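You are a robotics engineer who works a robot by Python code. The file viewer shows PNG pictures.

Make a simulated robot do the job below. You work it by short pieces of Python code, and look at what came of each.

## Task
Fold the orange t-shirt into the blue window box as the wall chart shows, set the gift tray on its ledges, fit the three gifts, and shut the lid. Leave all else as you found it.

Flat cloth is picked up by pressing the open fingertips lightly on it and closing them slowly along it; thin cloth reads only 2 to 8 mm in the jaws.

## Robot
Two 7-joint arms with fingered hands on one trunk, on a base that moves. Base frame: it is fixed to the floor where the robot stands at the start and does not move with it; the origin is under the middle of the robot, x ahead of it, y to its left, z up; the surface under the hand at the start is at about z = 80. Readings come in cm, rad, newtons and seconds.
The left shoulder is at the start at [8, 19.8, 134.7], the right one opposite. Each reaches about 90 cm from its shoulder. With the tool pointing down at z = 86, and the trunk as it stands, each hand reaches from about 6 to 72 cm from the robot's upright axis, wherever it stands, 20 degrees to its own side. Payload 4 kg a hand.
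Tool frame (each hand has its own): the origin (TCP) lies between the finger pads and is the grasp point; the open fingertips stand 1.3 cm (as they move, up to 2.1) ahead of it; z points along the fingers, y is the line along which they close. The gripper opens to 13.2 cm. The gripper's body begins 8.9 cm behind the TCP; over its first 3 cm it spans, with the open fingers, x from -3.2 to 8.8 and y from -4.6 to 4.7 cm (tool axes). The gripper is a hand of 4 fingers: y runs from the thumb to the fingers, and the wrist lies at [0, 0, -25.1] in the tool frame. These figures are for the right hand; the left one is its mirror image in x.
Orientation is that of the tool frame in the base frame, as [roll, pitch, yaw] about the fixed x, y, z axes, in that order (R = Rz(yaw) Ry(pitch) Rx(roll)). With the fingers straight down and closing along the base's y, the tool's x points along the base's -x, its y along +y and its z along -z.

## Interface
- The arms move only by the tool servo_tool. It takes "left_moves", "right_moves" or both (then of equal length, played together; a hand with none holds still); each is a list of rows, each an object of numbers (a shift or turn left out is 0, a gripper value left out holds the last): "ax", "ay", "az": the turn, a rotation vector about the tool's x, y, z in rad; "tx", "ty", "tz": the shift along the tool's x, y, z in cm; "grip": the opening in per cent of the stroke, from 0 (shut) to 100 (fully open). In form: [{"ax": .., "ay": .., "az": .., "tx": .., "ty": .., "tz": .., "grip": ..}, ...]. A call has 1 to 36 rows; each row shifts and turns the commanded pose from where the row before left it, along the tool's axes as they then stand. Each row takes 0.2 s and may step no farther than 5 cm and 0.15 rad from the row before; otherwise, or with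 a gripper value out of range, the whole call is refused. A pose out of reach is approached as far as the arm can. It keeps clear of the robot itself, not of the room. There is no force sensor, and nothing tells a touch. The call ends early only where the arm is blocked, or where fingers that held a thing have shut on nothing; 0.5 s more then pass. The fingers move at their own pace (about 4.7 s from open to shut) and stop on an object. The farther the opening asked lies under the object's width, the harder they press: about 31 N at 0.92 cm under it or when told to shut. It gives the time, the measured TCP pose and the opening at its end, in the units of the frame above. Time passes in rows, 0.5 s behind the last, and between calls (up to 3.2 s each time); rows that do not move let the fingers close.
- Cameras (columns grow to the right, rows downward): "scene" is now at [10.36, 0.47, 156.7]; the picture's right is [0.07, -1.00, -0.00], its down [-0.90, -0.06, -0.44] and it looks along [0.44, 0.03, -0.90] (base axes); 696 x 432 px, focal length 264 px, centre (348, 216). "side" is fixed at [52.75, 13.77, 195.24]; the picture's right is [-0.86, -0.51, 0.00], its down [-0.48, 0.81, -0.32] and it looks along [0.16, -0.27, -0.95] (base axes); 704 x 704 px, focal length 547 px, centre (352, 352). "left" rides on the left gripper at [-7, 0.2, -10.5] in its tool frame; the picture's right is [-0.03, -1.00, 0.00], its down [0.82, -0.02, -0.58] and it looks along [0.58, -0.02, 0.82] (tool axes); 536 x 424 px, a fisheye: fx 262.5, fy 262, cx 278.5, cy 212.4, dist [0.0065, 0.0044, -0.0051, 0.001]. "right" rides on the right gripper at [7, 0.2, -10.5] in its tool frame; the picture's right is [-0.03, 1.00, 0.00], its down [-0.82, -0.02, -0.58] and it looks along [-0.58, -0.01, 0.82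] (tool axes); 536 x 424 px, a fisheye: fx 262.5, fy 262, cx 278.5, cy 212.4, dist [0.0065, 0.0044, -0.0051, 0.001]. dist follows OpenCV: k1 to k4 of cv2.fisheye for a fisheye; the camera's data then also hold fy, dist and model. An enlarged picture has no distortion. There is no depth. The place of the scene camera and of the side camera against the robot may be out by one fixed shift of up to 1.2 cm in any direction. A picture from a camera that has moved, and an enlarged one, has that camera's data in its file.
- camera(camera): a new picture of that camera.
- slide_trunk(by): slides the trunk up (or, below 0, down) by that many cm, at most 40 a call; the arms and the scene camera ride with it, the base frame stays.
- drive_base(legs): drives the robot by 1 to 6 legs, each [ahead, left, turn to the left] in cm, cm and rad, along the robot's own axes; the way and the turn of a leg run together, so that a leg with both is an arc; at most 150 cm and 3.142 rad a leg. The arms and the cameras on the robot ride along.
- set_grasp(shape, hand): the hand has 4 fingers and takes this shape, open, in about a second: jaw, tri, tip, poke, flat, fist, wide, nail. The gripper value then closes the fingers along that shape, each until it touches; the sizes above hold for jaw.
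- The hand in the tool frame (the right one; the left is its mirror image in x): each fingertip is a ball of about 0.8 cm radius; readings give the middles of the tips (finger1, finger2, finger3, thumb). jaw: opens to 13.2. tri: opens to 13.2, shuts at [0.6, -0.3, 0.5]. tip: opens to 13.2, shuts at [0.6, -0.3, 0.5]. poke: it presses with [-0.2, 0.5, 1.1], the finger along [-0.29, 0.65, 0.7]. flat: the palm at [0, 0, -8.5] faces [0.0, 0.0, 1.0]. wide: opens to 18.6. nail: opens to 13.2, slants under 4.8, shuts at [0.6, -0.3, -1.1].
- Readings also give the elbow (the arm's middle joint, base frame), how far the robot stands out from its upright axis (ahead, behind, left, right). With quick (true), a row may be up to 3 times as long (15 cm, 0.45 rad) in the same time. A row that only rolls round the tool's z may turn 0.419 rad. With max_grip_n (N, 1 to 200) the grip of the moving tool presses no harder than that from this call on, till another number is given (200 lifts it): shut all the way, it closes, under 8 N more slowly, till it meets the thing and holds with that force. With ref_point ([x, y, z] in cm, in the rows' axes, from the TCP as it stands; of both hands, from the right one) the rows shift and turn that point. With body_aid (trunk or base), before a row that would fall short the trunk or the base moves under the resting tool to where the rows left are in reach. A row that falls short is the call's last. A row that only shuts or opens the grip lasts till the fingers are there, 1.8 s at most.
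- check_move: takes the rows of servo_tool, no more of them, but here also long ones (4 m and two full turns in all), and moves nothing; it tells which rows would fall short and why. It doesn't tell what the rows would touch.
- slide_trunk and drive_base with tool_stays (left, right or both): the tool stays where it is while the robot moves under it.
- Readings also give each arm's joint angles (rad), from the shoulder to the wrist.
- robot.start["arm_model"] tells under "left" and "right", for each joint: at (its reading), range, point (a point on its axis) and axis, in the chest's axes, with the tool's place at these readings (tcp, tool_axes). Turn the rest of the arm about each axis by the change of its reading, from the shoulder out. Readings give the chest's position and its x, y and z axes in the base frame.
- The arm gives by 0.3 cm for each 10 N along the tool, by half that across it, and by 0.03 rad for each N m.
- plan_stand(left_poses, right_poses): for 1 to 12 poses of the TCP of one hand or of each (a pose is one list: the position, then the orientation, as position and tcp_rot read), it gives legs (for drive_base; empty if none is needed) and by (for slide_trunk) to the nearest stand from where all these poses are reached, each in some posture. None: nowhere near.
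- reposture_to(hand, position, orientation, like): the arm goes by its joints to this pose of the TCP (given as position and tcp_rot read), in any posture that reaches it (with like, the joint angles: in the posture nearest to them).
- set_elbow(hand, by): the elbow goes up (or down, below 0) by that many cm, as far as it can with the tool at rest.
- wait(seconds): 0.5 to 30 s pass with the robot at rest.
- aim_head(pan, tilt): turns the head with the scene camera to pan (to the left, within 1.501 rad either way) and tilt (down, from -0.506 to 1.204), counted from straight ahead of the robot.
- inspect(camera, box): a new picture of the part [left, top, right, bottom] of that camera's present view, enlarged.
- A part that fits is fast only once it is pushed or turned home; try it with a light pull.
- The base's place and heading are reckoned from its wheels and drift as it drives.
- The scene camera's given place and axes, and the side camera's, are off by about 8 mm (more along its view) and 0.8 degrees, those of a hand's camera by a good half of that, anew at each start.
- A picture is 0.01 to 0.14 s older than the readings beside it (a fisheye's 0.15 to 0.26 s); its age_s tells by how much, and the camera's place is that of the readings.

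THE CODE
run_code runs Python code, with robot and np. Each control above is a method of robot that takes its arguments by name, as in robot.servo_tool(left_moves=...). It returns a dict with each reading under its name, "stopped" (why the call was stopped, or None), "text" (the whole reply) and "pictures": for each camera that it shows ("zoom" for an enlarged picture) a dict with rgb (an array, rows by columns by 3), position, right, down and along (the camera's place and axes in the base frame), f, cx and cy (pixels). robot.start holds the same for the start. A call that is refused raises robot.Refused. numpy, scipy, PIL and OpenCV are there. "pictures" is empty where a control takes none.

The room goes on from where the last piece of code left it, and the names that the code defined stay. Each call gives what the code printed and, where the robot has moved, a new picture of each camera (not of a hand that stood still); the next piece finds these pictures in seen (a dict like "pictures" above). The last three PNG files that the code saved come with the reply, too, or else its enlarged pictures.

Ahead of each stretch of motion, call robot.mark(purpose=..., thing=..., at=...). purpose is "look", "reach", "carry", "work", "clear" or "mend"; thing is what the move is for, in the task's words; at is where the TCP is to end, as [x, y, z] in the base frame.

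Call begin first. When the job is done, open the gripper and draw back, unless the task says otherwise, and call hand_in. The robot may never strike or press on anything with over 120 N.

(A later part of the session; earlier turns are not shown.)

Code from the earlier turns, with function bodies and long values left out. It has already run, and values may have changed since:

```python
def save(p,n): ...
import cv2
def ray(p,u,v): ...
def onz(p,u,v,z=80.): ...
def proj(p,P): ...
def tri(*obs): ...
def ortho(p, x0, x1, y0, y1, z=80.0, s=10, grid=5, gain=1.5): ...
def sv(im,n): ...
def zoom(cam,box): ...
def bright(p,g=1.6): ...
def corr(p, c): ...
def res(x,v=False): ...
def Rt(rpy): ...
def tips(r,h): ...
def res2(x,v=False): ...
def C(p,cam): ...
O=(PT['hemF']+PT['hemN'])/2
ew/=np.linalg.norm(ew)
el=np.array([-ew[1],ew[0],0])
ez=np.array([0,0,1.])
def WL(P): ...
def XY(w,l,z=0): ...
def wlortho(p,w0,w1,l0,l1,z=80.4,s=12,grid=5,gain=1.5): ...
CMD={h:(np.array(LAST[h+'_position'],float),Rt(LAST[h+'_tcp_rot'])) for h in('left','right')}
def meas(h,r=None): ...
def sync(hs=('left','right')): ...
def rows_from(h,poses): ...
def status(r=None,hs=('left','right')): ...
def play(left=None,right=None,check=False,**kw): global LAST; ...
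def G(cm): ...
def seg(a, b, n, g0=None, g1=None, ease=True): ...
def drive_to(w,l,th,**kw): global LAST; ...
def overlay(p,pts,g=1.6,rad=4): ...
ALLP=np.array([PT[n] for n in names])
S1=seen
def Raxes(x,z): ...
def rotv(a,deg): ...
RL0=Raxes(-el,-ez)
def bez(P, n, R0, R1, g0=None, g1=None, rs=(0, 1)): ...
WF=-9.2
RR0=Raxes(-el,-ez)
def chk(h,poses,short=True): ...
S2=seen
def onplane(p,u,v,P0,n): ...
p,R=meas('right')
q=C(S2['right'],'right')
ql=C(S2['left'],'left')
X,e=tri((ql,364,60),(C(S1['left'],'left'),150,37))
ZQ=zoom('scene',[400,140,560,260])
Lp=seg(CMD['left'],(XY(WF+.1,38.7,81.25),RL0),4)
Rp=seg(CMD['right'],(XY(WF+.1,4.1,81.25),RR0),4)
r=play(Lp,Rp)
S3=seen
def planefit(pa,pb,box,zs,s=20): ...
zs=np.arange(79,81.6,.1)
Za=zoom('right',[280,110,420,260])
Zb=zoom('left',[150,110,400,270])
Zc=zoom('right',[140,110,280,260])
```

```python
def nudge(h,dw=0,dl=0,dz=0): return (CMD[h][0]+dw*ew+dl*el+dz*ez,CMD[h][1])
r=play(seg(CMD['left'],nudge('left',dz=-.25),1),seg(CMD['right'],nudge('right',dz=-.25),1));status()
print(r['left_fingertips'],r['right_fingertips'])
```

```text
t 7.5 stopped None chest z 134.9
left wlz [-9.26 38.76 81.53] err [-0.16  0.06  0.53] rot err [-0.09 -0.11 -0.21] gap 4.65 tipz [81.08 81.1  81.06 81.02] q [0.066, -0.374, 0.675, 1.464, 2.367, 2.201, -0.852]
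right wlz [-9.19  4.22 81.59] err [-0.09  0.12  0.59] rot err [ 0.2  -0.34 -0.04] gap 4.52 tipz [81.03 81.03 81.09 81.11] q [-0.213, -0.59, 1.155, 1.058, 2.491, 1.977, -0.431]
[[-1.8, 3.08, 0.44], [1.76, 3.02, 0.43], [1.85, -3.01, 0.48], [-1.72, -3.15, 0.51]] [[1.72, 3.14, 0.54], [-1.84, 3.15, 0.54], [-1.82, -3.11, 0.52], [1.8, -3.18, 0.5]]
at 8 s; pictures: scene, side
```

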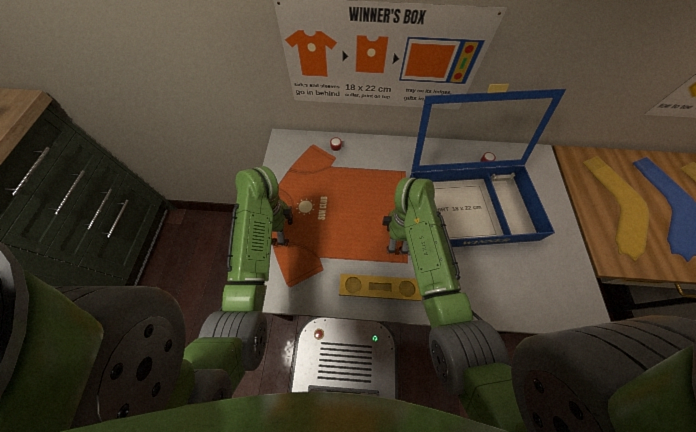

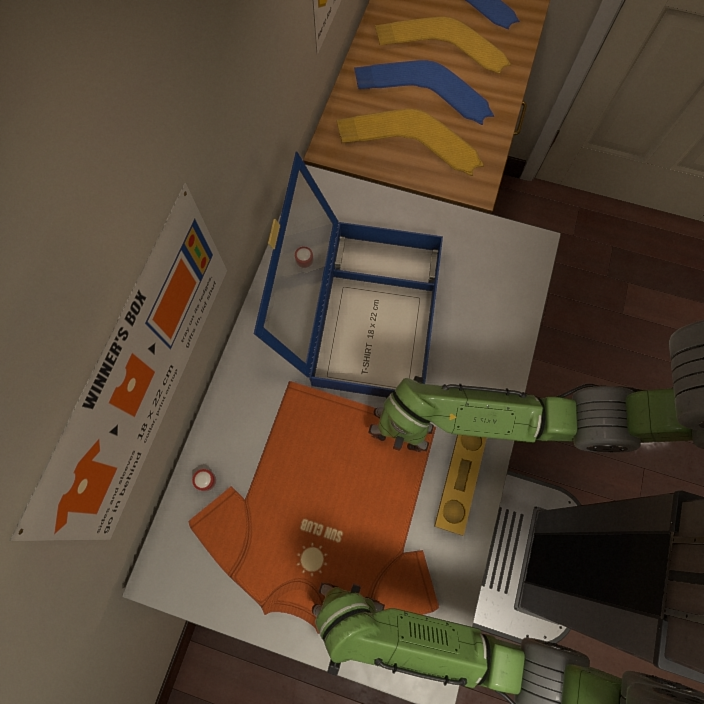

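```python
def closing(h,g0,dz,n=12,hold=2):
    a=CMD[h];out=[]
    for i in range(1,n+1):
        out.append((a[0]+ez*dz*min(1,i/2),a[1],G(g0*(1-i/n))))
    return out+[out[-1]]*hold
robot.mark(purpose='work',thing='orange t-shirt',at=[float(a) for a in XY(WF,4,81.3)])
r=play(closing('left',4.6,.25),closing('right',4.6,.25));status()
print(r['left_fingertips'],r['right_fingertips'])
```

```text
t 12.5 stopped None chest z 134.87
left wlz [-9.25 38.77 81.4 ] err [-0.15  0.07  0.15] rot err [-0.12 -0.   -0.21] gap 0.91 tipz [81.14 81.09 81.08 81.1 ] q [0.066, -0.377, 0.674, 1.468, 2.367, 2.199, -0.85]
right wlz [-9.17  4.22 81.38] err [-0.07  0.12  0.13] rot err [ 0.09 -0.37 -0.04] gap 0.9 tipz [81.01 81.   81.12 81.14] q [-0.215, -0.592, 1.152, 1.061, 2.492, 1.972, -0.426]
[[-1.82, 0.75, 0.26], [1.81, 0.83, 0.31], [1.75, -0.83, 0.32], [-1.94, -0.93, 0.3]] [[1.82, 0.74, 0.37], [-1.77, 0.85, 0.37], [-1.78, -0.78, 0.27], [1.8, -0.75, 0.24]]
at 13 s; pictures: scene, right, left, side
```

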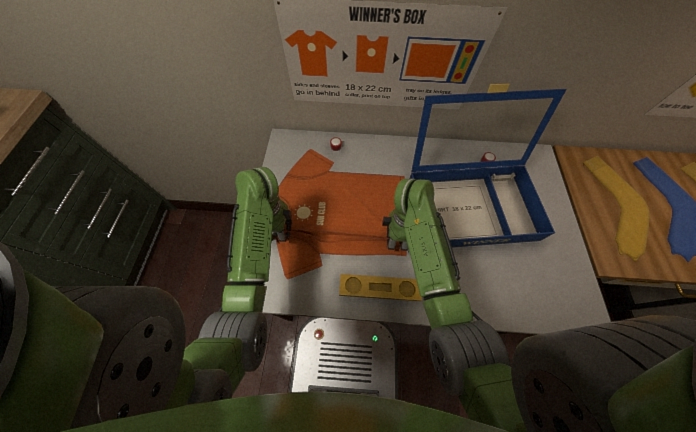

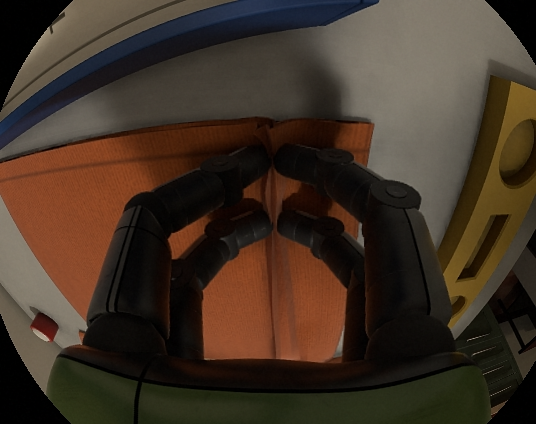

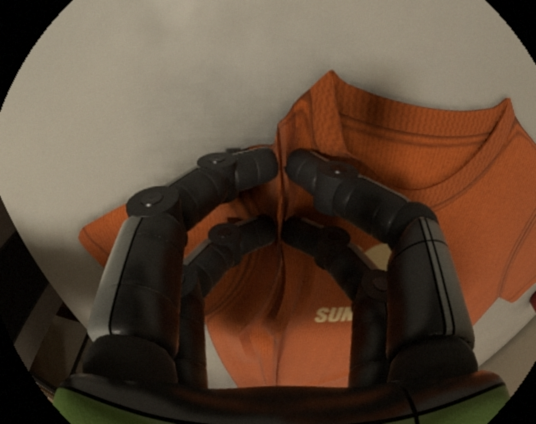

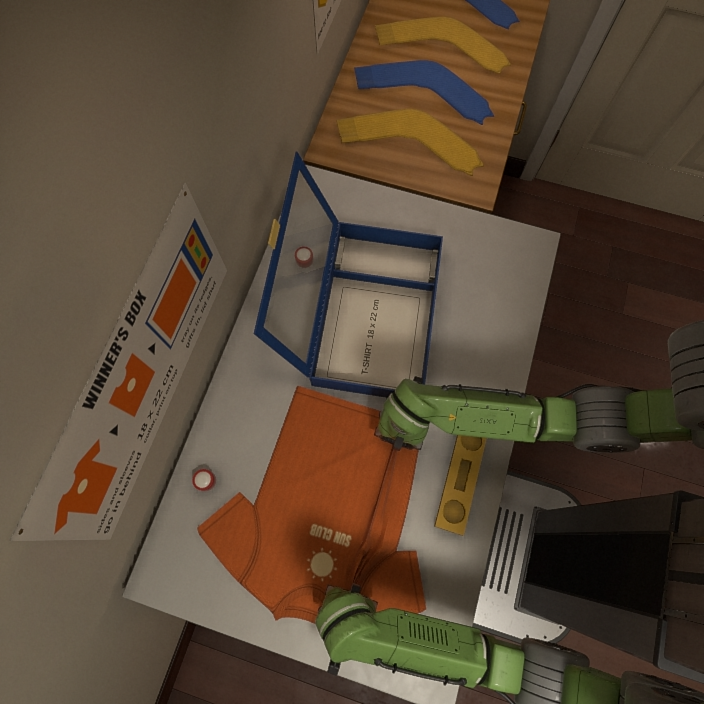

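```python
Za=zoom('right',[220,100,330,190]);sv(bright(Za,2.2),'a.png')
def path2(ws,zs,tilts,lL,lR,g=None,leanL=None,RL=None,RR=None):
    L=[];Rr=[]
    RL=RL0 if RL is None else RL;RR=RR0 if RR is None else RR
    for i,(w,z,t) in enumerate(zip(ws,zs,tilts)):
        gi=None if g is None else g[i]
        ln=0 if leanL is None else leanL[i]
        L.append((XY(w,lL,z),rotv(ew,ln)@rotv(el,t)@RL,gi));Rr.append((XY(w,lR,z),rotv(el,t)@RR,gi))
    return L,Rr
def ease(n): s=np.arange(1,n+1)/n;return .4*s+.6*(3*s*s-2*s**3)
s=ease(14);w0=WL(CMD['left'][0])[0]
ws=w0+(3.5-w0)*(.6*s+.4*s*s);zs=81.25+16.5*s
Lp,Rp=path2(ws,zs,0*s,38.8,4.1)
robot.mark(purpose='work',thing='orange t-shirt',at=[float(a) for a in Rp[-1][0]])
r=play(Lp,Rp);status()
Zb=zoom('scene',[260,130,440,300]);sv(bright(Zb),'b.png')
Zc=zoom('side',[170,370,470,670]);sv(bright(Zc),'c.png')
```

```text
t 16.4 stopped None chest z 134.87
left wlz [ 3.36 38.94 97.78] err [-0.14  0.14  0.03] rot err [ 0.05 -0.2  -0.15] gap 0.88 tipz [97.52 97.47 97.46 97.48] q [0.049, -0.037, 1.119, 0.925, 2.019, 2.67, -1.178]
right wlz [ 3.28  4.17 97.87] err [-0.22  0.07  0.12] rot err [ 0.07 -0.31 -0.04] gap 0.9 tipz [97.5  97.5  97.6  97.63] q [-0.154, -0.11, 1.379, 0.634, 2.208, 2.431, -0.773]
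at 17 s; pictures: scene, right, left, side, a.png, b.png, c.png
```

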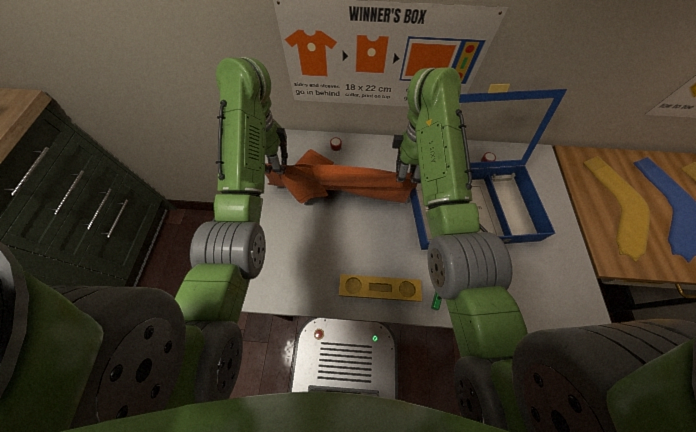

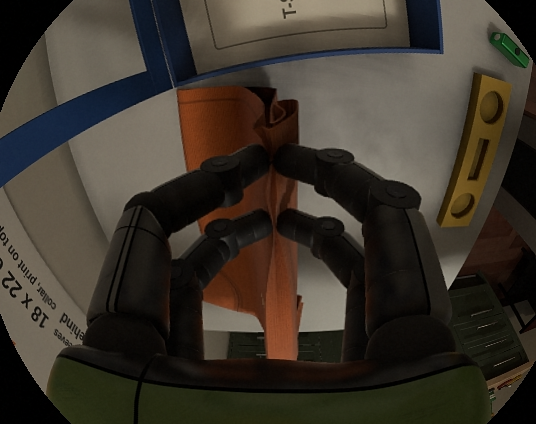

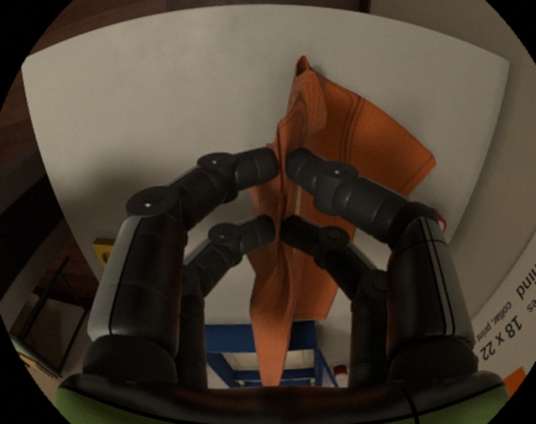

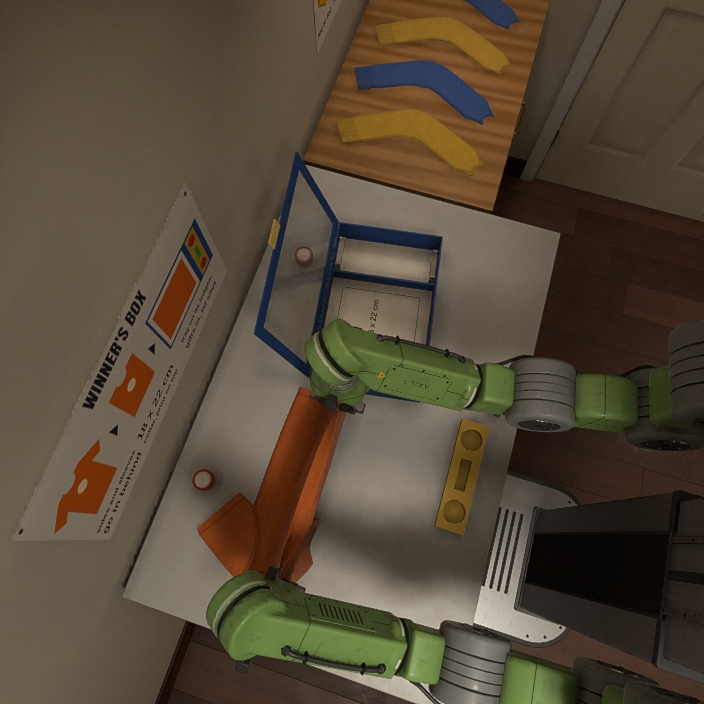

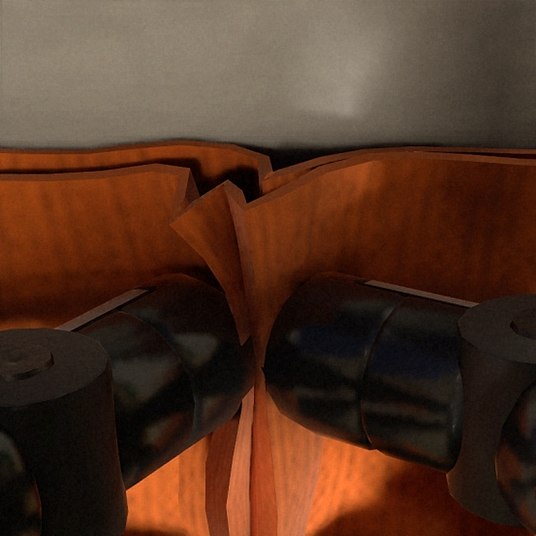

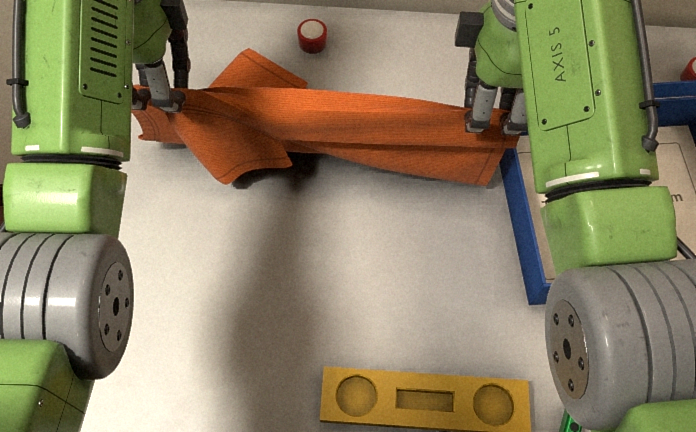

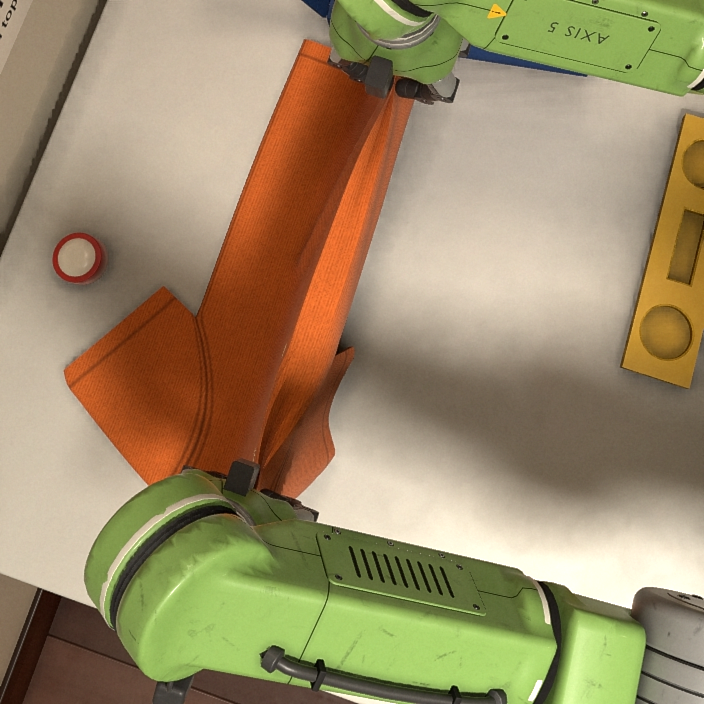

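```python
S4=seen
Za=zoom('right',[225,70,325,170]);sv(bright(Za,2.4),'a.png')
Zd=zoom('left',[200,40,400,330]);sv(bright(Zd,2.),'b.png')
Ze=zoom('right',[220,220,340,370]);sv(bright(Ze,2.),'c.png')
print('sleeve tip',WL(tri((C(Zb,'scene'),222,183),(C(Zc,'side'),335,455))[0]),tri((C(Zb,'scene'),222,183),(C(Zc,'side'),335,455))[1])
print('sleeve low',WL(tri((C(Zb,'scene'),290,166),(C(Zc,'side'),355,347))[0]),tri((C(Zb,'scene'),290,166),(C(Zc,'side'),355,347))[1])
X,e=tri((C(Zb,'scene'),486,185),(C(S4['right'],'right'),298,100));print('hem corner',WL(X),e)
```

```text
sleeve tip [-0.59 33.6  84.92] [np.float64(0.3547464758120324), np.float64(0.3547464758120331)]
sleeve low [ 0.36 25.24 88.44] [np.float64(0.2948953023087247), np.float64(0.29489530230872885)]
hem corner [ 1.35  1.98 85.11] [np.float64(0.06767881671060308), np.float64(0.06767881671060079)]
at 17 s; pictures: a.png, b.png, c.png
```

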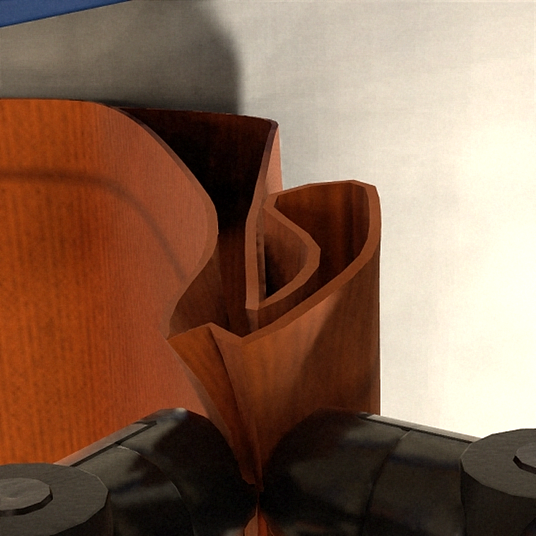

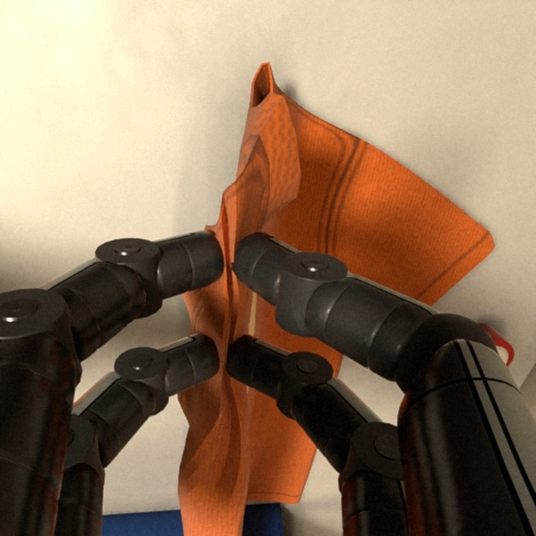

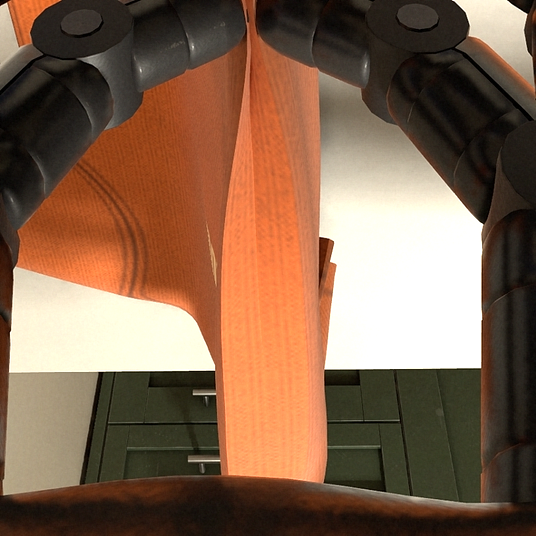

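```python
from scipy.interpolate import PchipInterpolator as PCH
K=np.array([[0,3.5,97.75,0,0],[1,0.5,96.2,-14,2],[2,-3,93.2,-27,4],[3,-6.5,90.0,-30,6],[4,-10,86.9,-30,7],[5,-13.3,84.2,-30,7],[6,-16,82.5,-30,7]])
fK=PCH(K[:,0],K[:,1:])
def stage(t0,t1,n):
    P=fK(t0+(t1-t0)*np.arange(1,n+1)/n);return path2(P[:,0],P[:,1],P[:,2],38.8,4.1,leanL=P[:,3])
# lean sign: wrist toward -l
print(WL(O-25*(rotv(ew,7)@RL0)[:,2]))
Lp,Rp=stage(0,6,24);r=play(Lp,Rp,check=True)
Lp,Rp=stage(0,3.5,16)
robot.mark(purpose='work',thing='orange t-shirt',at=[float(a) for a in XY(-16,4.1,82.5)])
if 'every row' in r['text'] and WL(O-25*(rotv(ew,7)@RL0)[:,2])[1]<0:
    r=play(Lp,Rp);status()
    Zb=zoom('scene',[260,130,440,300]);sv(bright(Zb),'b.png')
    Za=zoom('right',[180,40,380,240]);sv(bright(Za,2.2),'a.png')
```

```text
[-0.   -3.05 24.81]
every row is in reach
left fingertips at the last pose, as now bent (base frame): [[38.8, 25.7, 82.2], [39.6, 22.2, 81.7], [41.0, 22.4, 82.5], [40.3, 26.0, 83.0]]
right fingertips at the last pose, as now bent (base frame): [[47.5, -11.7, 81.9], [46.6, -8.3, 81.9], [48.0, -7.9, 82.7], [48.8, -11.4, 82.7]]
t 20.8 stopped None chest z 134.37
left wlz [-8.46 38.86 88.48] err [-0.19  0.06  0.06] rot err [-0.19 -0.04  0.19] gap 0.88 tipz [88.12 87.58 88.42 88.9 ] q [-0.012, -0.75, 0.665, 1.941, 2.566, 1.587, -0.492]
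right wlz [-8.47  4.14 88.53] err [-0.21  0.04  0.11] rot err [ 0.14  0.15 -0.04] gap 0.88 tipz [87.98 87.96 88.69 88.69] q [-0.325, -0.991, 1.098, 1.63, 2.546, 1.473, -0.08]
at 21 s; pictures: scene, right, left, side, b.png, a.png
```

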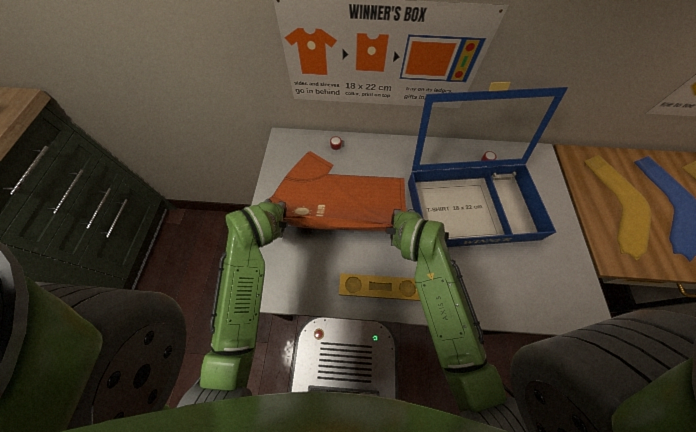

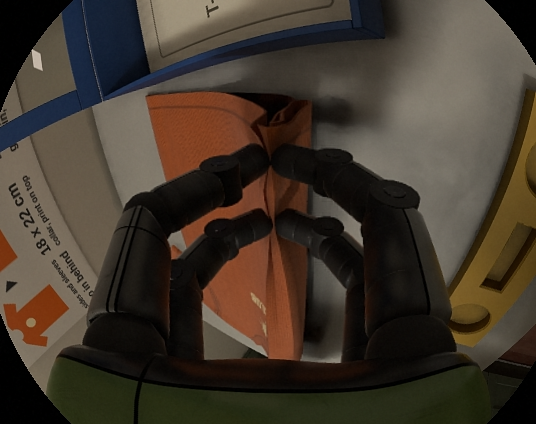

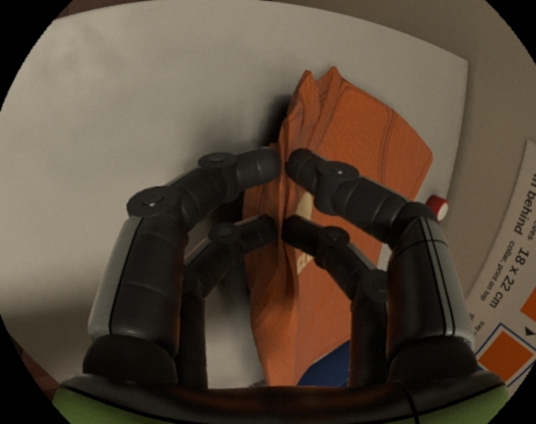

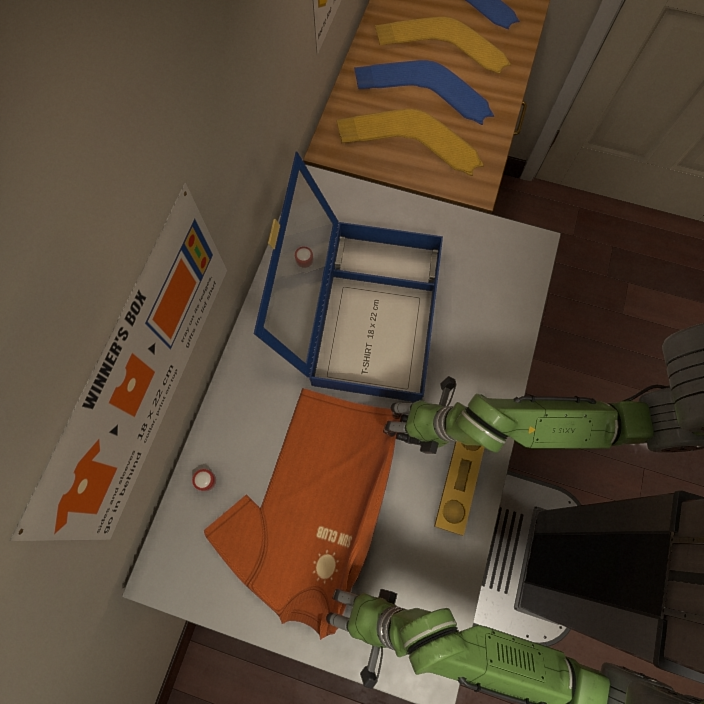

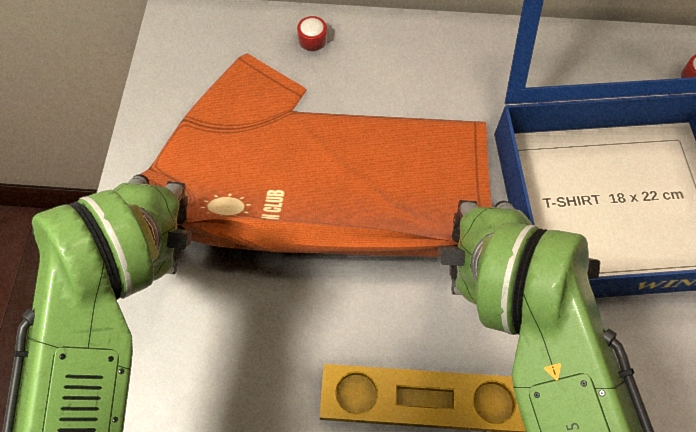

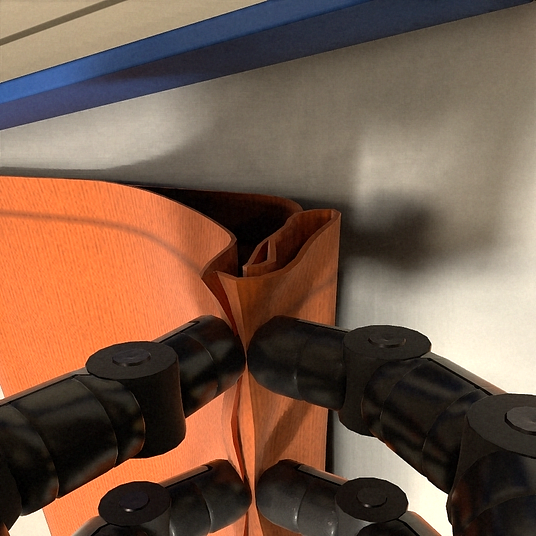

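```python
S5=seen
Za=zoom('right',[240,80,330,150]);sv(bright(Za,2.6),'a.png')
q=C(S5['right'],'right')
for nm,uv in(('tip',(311,101)),('backbend',(292,96)),('backpeak',(272,122)),('frontpeak',(259,125)),('far',(148,96))):
    print(nm,[WL(onplane(q,*uv,XY(0,l,0),el)) for l in(.3,1.)])
Zc=zoom('side',[270,370,450,550]);sv(bright(Zc),'c.png')
Zd=zoom('left',[200,50,380,230]);sv(bright(Zd,2.2),'b.png')
```

```text
tip [array([-8.32,  0.3 , 84.  ]), array([-6.94,  1.  , 80.76])]
backbend [array([-6.66,  0.3 , 83.1 ]), array([-4.88,  1.  , 79.64])]
backpeak [array([-8.69,  0.3 , 88.83]), array([-7.39,  1.  , 86.73])]
frontpeak [array([-8.44,  0.3 , 89.41]), array([-7.08,  1.  , 87.44])]
far [array([ 7.75,  0.3 , 83.84]), array([12.92,  1.  , 80.56])]
at 21 s; pictures: a.png, c.png, b.png
```

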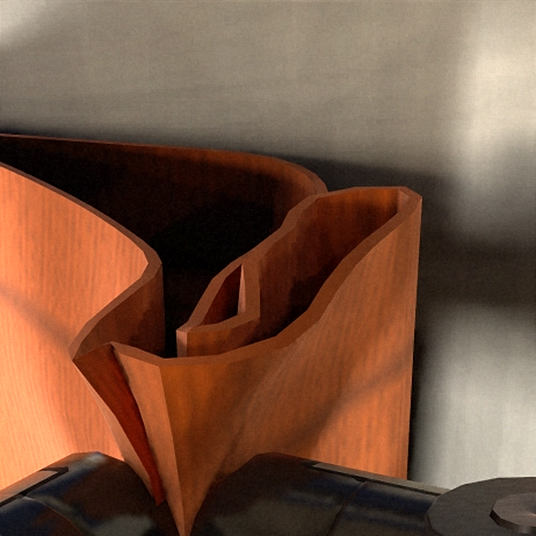

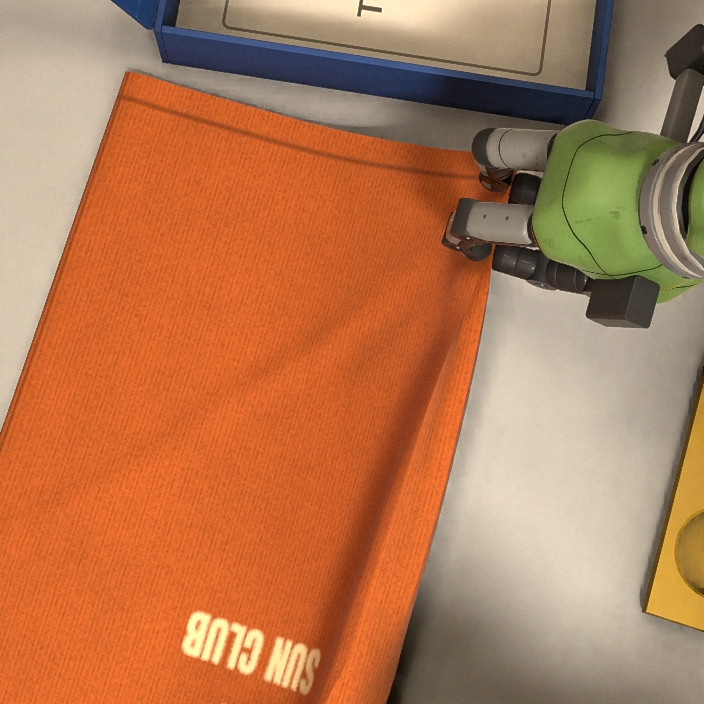

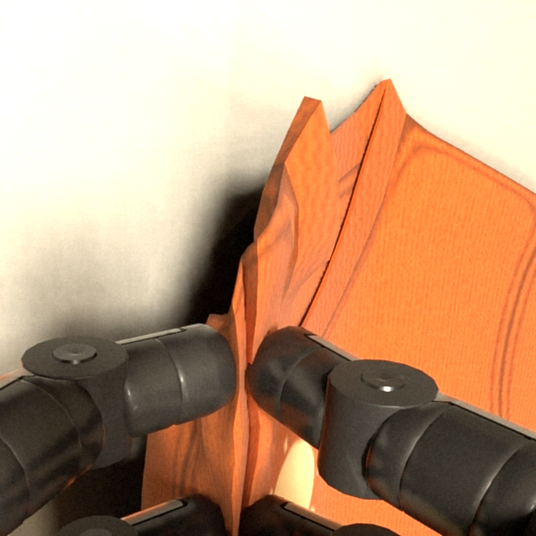

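```python
w1=WL(CMD['right'][0])
K=np.array([[0,w1[0],w1[2],-30,6.5],[1,-9.9,86.2,-31,7],[2,-12.6,85.0,-32,7],[3,-15,83.8,-33,8],[4,-16.4,82.6,-33,8]])
fK=PCH(K[:,0],K[:,1:])
Lp,Rp=stage(0,4,12);r=play(Lp,Rp,check=True)
if 'every row' in r['text']:
    r=play(Lp,Rp);status()
    Zb=zoom('scene',[260,130,440,300]);sv(bright(Zb),'b.png')
    Za=zoom('right',[200,60,360,200]);sv(bright(Za,2.4),'a.png')
    Zc=zoom('side',[190,370,490,670]);sv(bright(Zc),'c.png')
```

```text
every row is in reach
left fingertips at the last pose, as now bent (base frame): [[38.6, 25.6, 82.3], [39.4, 22.1, 81.8], [40.6, 22.3, 82.6], [39.9, 25.9, 83.2]]
right fingertips at the last pose, as now bent (base frame): [[47.2, -11.8, 82.1], [46.4, -8.3, 82.0], [47.7, -8.0, 82.9], [48.5, -11.5, 82.9]]
t 24.5 stopped None chest z 134.04
left wlz [-16.57  38.87  82.69] err [-0.17  0.07  0.09] rot err [ 0.24 -0.16  0.16] gap 0.88 tipz [82.37 81.72 82.63 83.22] q [-0.059, -0.969, 0.475, 2.033, 2.649, 1.138, -0.236]
right wlz [-16.52   4.16  82.67] err [-0.12  0.06  0.07] rot err [-0.    0.02  0.19] gap 0.87 tipz [82.09 82.14 82.87 82.88] q [-0.546, -1.124, 0.836, 1.782, 2.473, 1.192, 0.332]
at 25 s; pictures: scene, right, left, side, b.png, a.png, c.png
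```

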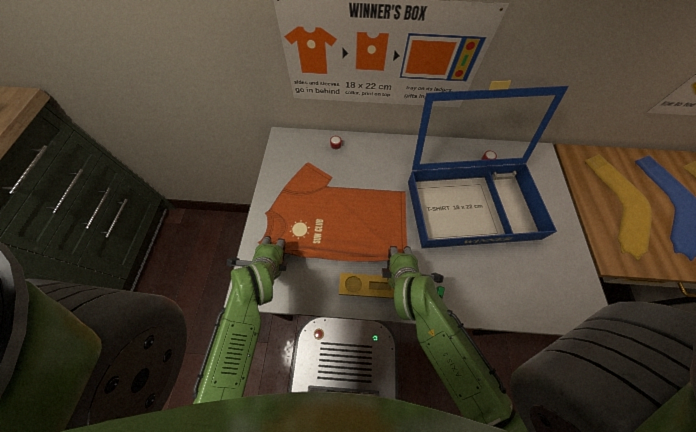

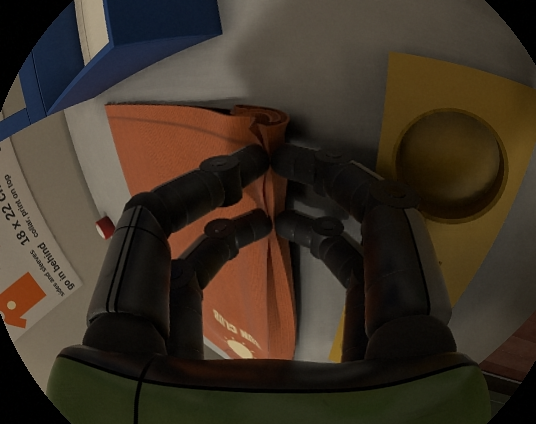

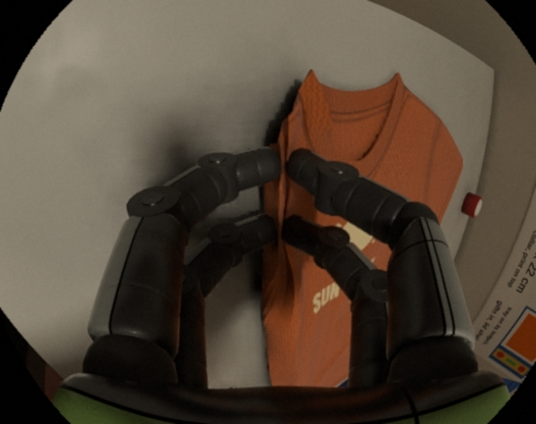

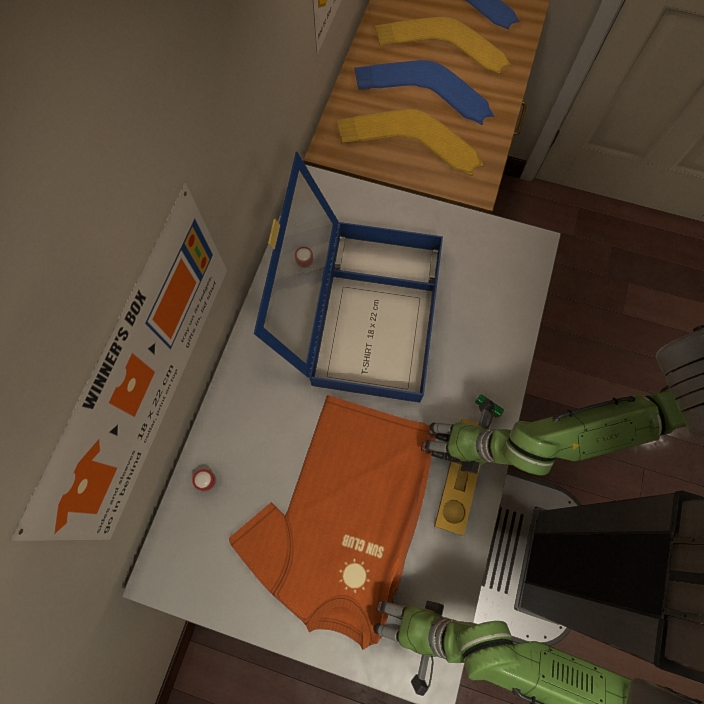

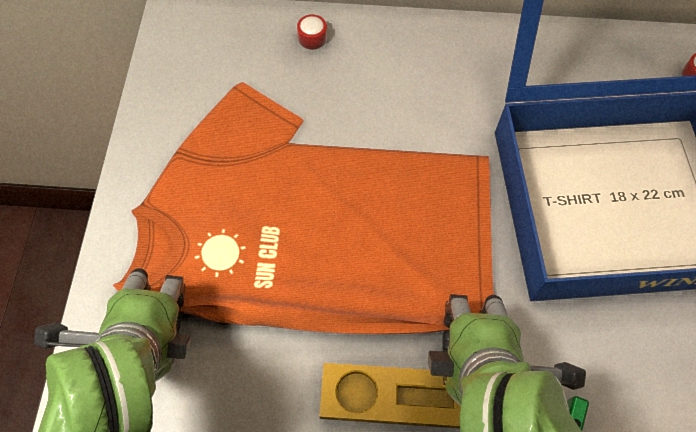

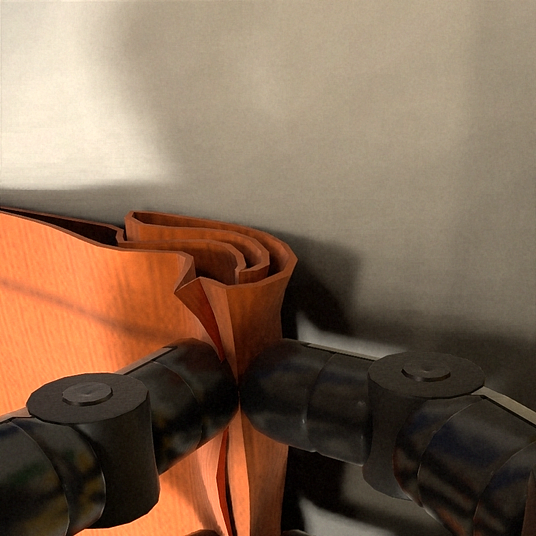

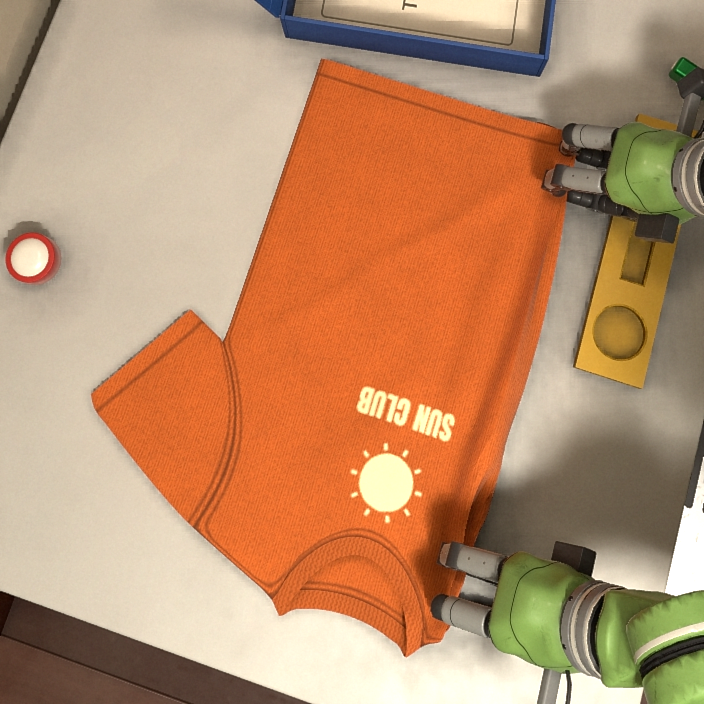

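```python
def release(h,dw,dz,g,n=4):
    a=CMD[h];return [(a[0]+(dw*ew+dz*ez)*i/n,a[1],G(.3+(g-.3)*i/n)) for i in range(1,n+1)]
Lp=release('left',0.,.7,2.6);Rp=release('right',0.1,.8,2.6)
Lp+=bez([Lp[-1][0],XY(-17.5,38.8,89),XY(-8,38.8,89),XY(-.2,39,86)],14,Lp[-1][1],RL0,G(2.6),G(5.2),rs=(.1,1))
Rp+=bez([Rp[-1][0],XY(-17.5,4.1,89),XY(-8,4.1,89),XY(-.2,4.4,86)],14,Rp[-1][1],RR0,G(2.6),G(5.2),rs=(.1,1))
r=play(Lp,Rp,check=True)
if 'every row' in r['text']:
    robot.mark(purpose='clear',thing='orange t-shirt',at=[float(a) for a in Rp[-1][0]])
    r=play(Lp,Rp);status()
    Zb=zoom('scene',[260,130,440,300]);sv(bright(Zb),'b.png')
    Zc=zoom('side',[190,370,490,670]);sv(wlortho(C(Zc,'side'),-25,22,-5,50,z=80.8,s=16),'c.png')
    sv(wlortho(C(Zb,'scene'),-25,22,-5,50,z=80.8,s=16),'a.png')
```

```text
every row is in reach
left fingertips at the last pose, as now bent (base frame): [[54.0, 29.3, 85.8], [54.8, 25.8, 85.8], [56.3, 26.1, 85.8], [55.6, 29.7, 85.8]]
right fingertips at the last pose, as now bent (base frame): [[62.7, -7.9, 85.9], [61.8, -4.4, 85.9], [63.4, -4.1, 85.8], [64.2, -7.6, 85.8]]
t 28.7 stopped None chest z 133.73
left wlz [-0.44 39.05 86.01] err [-0.24  0.05  0.01] rot err [-0.04 -0.34 -0.15] gap 5.01 tipz [85.31 85.34 85.43 85.49] q [0.058, -0.175, 0.904, 1.094, 2.309, 2.292, -0.899]
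right wlz [-0.27  4.45 86.05] err [-0.07  0.05  0.05] rot err [ 0.02 -0.09 -0.04] gap 4.97 tipz [85.45 85.4  85.43 85.48] q [-0.173, -0.232, 1.107, 0.873, 2.382, 2.171, -0.581]
at 29 s; pictures: scene, right, left, side, b.png, c.png, a.png
```

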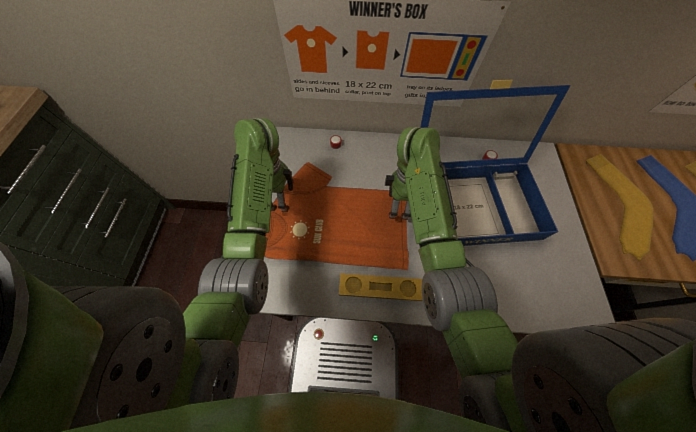

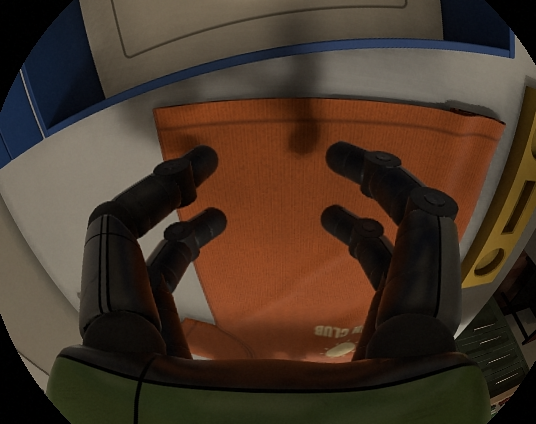

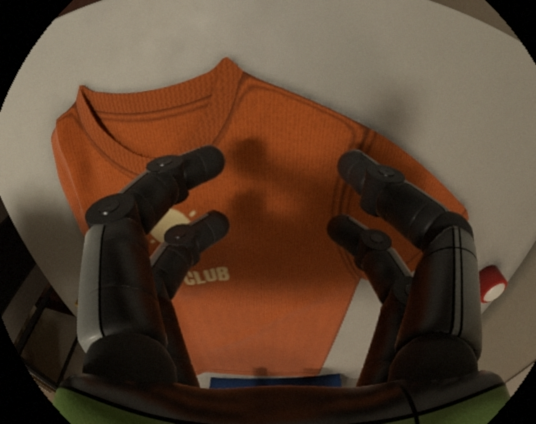

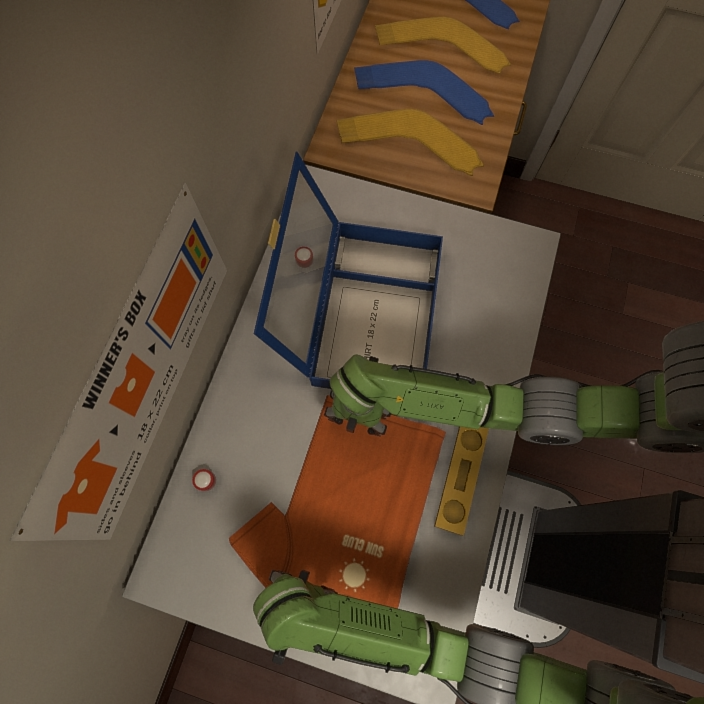

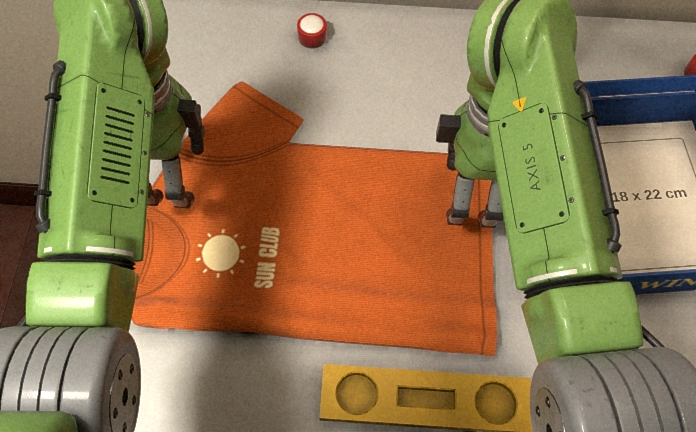

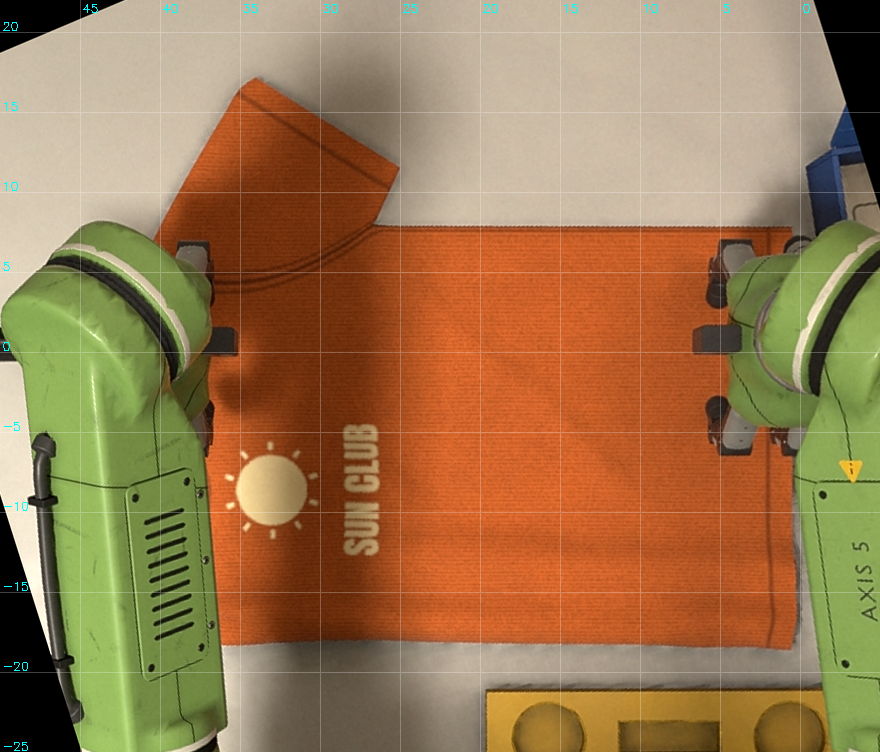

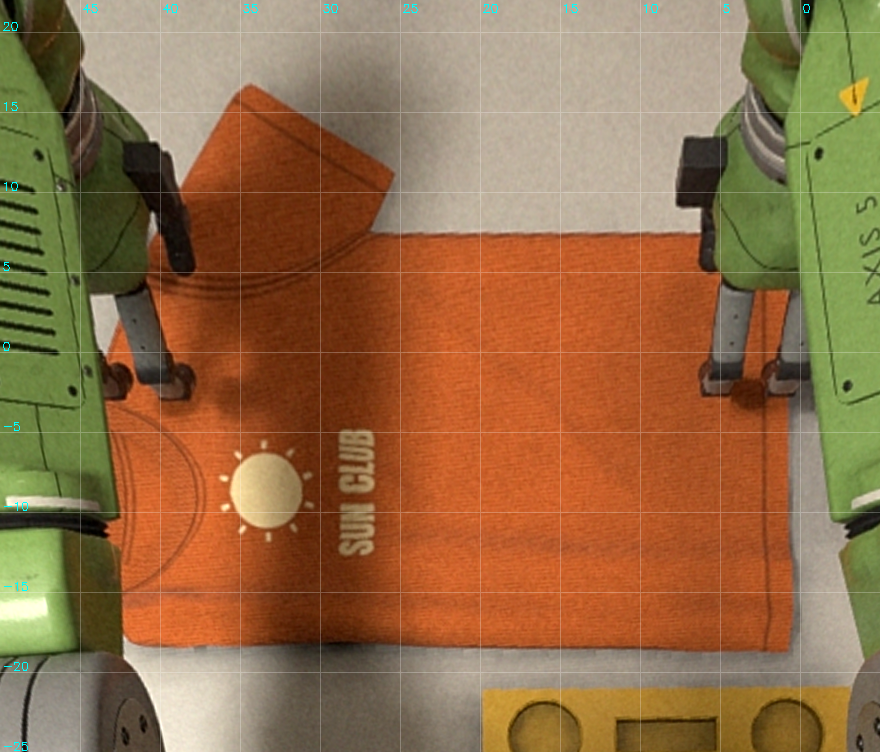

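```python
W2=-0.85
Lp=seg(CMD['left'],(XY(W2+.1,39,81.15),RL0),6,None,G(4.7));Rp=seg(CMD['right'],(XY(W2-.1,4.4,81.15),RR0),6,None,G(4.7))
def closing2(a,g0,shift,n=12,hold=2):
    out=[(a[0],a[1],G(g0))]
    for i in range(1,n+1): out.append((a[0]+shift*i/n,a[1],G(g0*(1-i/n))))
    return out+[out[-1]]*hold
robot.mark(purpose='reach',thing='orange t-shirt',at=[float(a) for a in Rp[-1][0]])
r=play(Lp,Rp);status()
Lp=closing2(CMD['left'],4.7,-2.1*ew);Rp=closing2(CMD['right'],4.7,-2.1*ew)
robot.mark(purpose='work',thing='orange t-shirt',at=[float(a) for a in Rp[-1][0]])
r=play(Lp,Rp);status()
Za=zoom('right',[220,100,330,190]);sv(bright(Za,2.2),'a.png')
Zc=zoom('side',[190,370,490,670]);sv(wlortho(C(Zc,'side'),-25,22,-5,50,z=80.8,s=16),'c.png')
```

```text
t 30.4 stopped None chest z 134.18
left wlz [-0.83 39.08 81.56] err [-0.08  0.08  0.41] rot err [ 0.09 -0.37 -0.04] gap 4.65 tipz [81.02 81.09 80.99 81.03] q [0.059, -0.152, 0.789, 1.066, 2.428, 2.096, -0.778]
right wlz [-0.89  4.49 81.56] err [0.06 0.09 0.41] rot err [ 0.18 -0.29 -0.04] gap 4.72 tipz [81.07 81.08 81.1  81.12] q [-0.176, -0.225, 1.023, 0.827, 2.492, 1.979, -0.469]
t 33.5 stopped None chest z 134.15
left wlz [-2.92 39.11 81.28] err [-0.07  0.11  0.13] rot err [-0.03 -0.39 -0.15] gap 1.4 tipz [81.12 81.1  81.1  80.97] q [0.063, -0.241, 0.819, 1.134, 2.423, 2.108, -0.791]
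right wlz [-2.94  4.46 81.31] err [0.11 0.06 0.16] rot err [ 0.05 -0.2  -0.04] gap 1.43 tipz [81.19 81.1  81.13 81.16] q [-0.187, -0.319, 1.058, 0.894, 2.484, 1.991, -0.466]
at 34 s; pictures: scene, right, left, side, a.png, c.png
```

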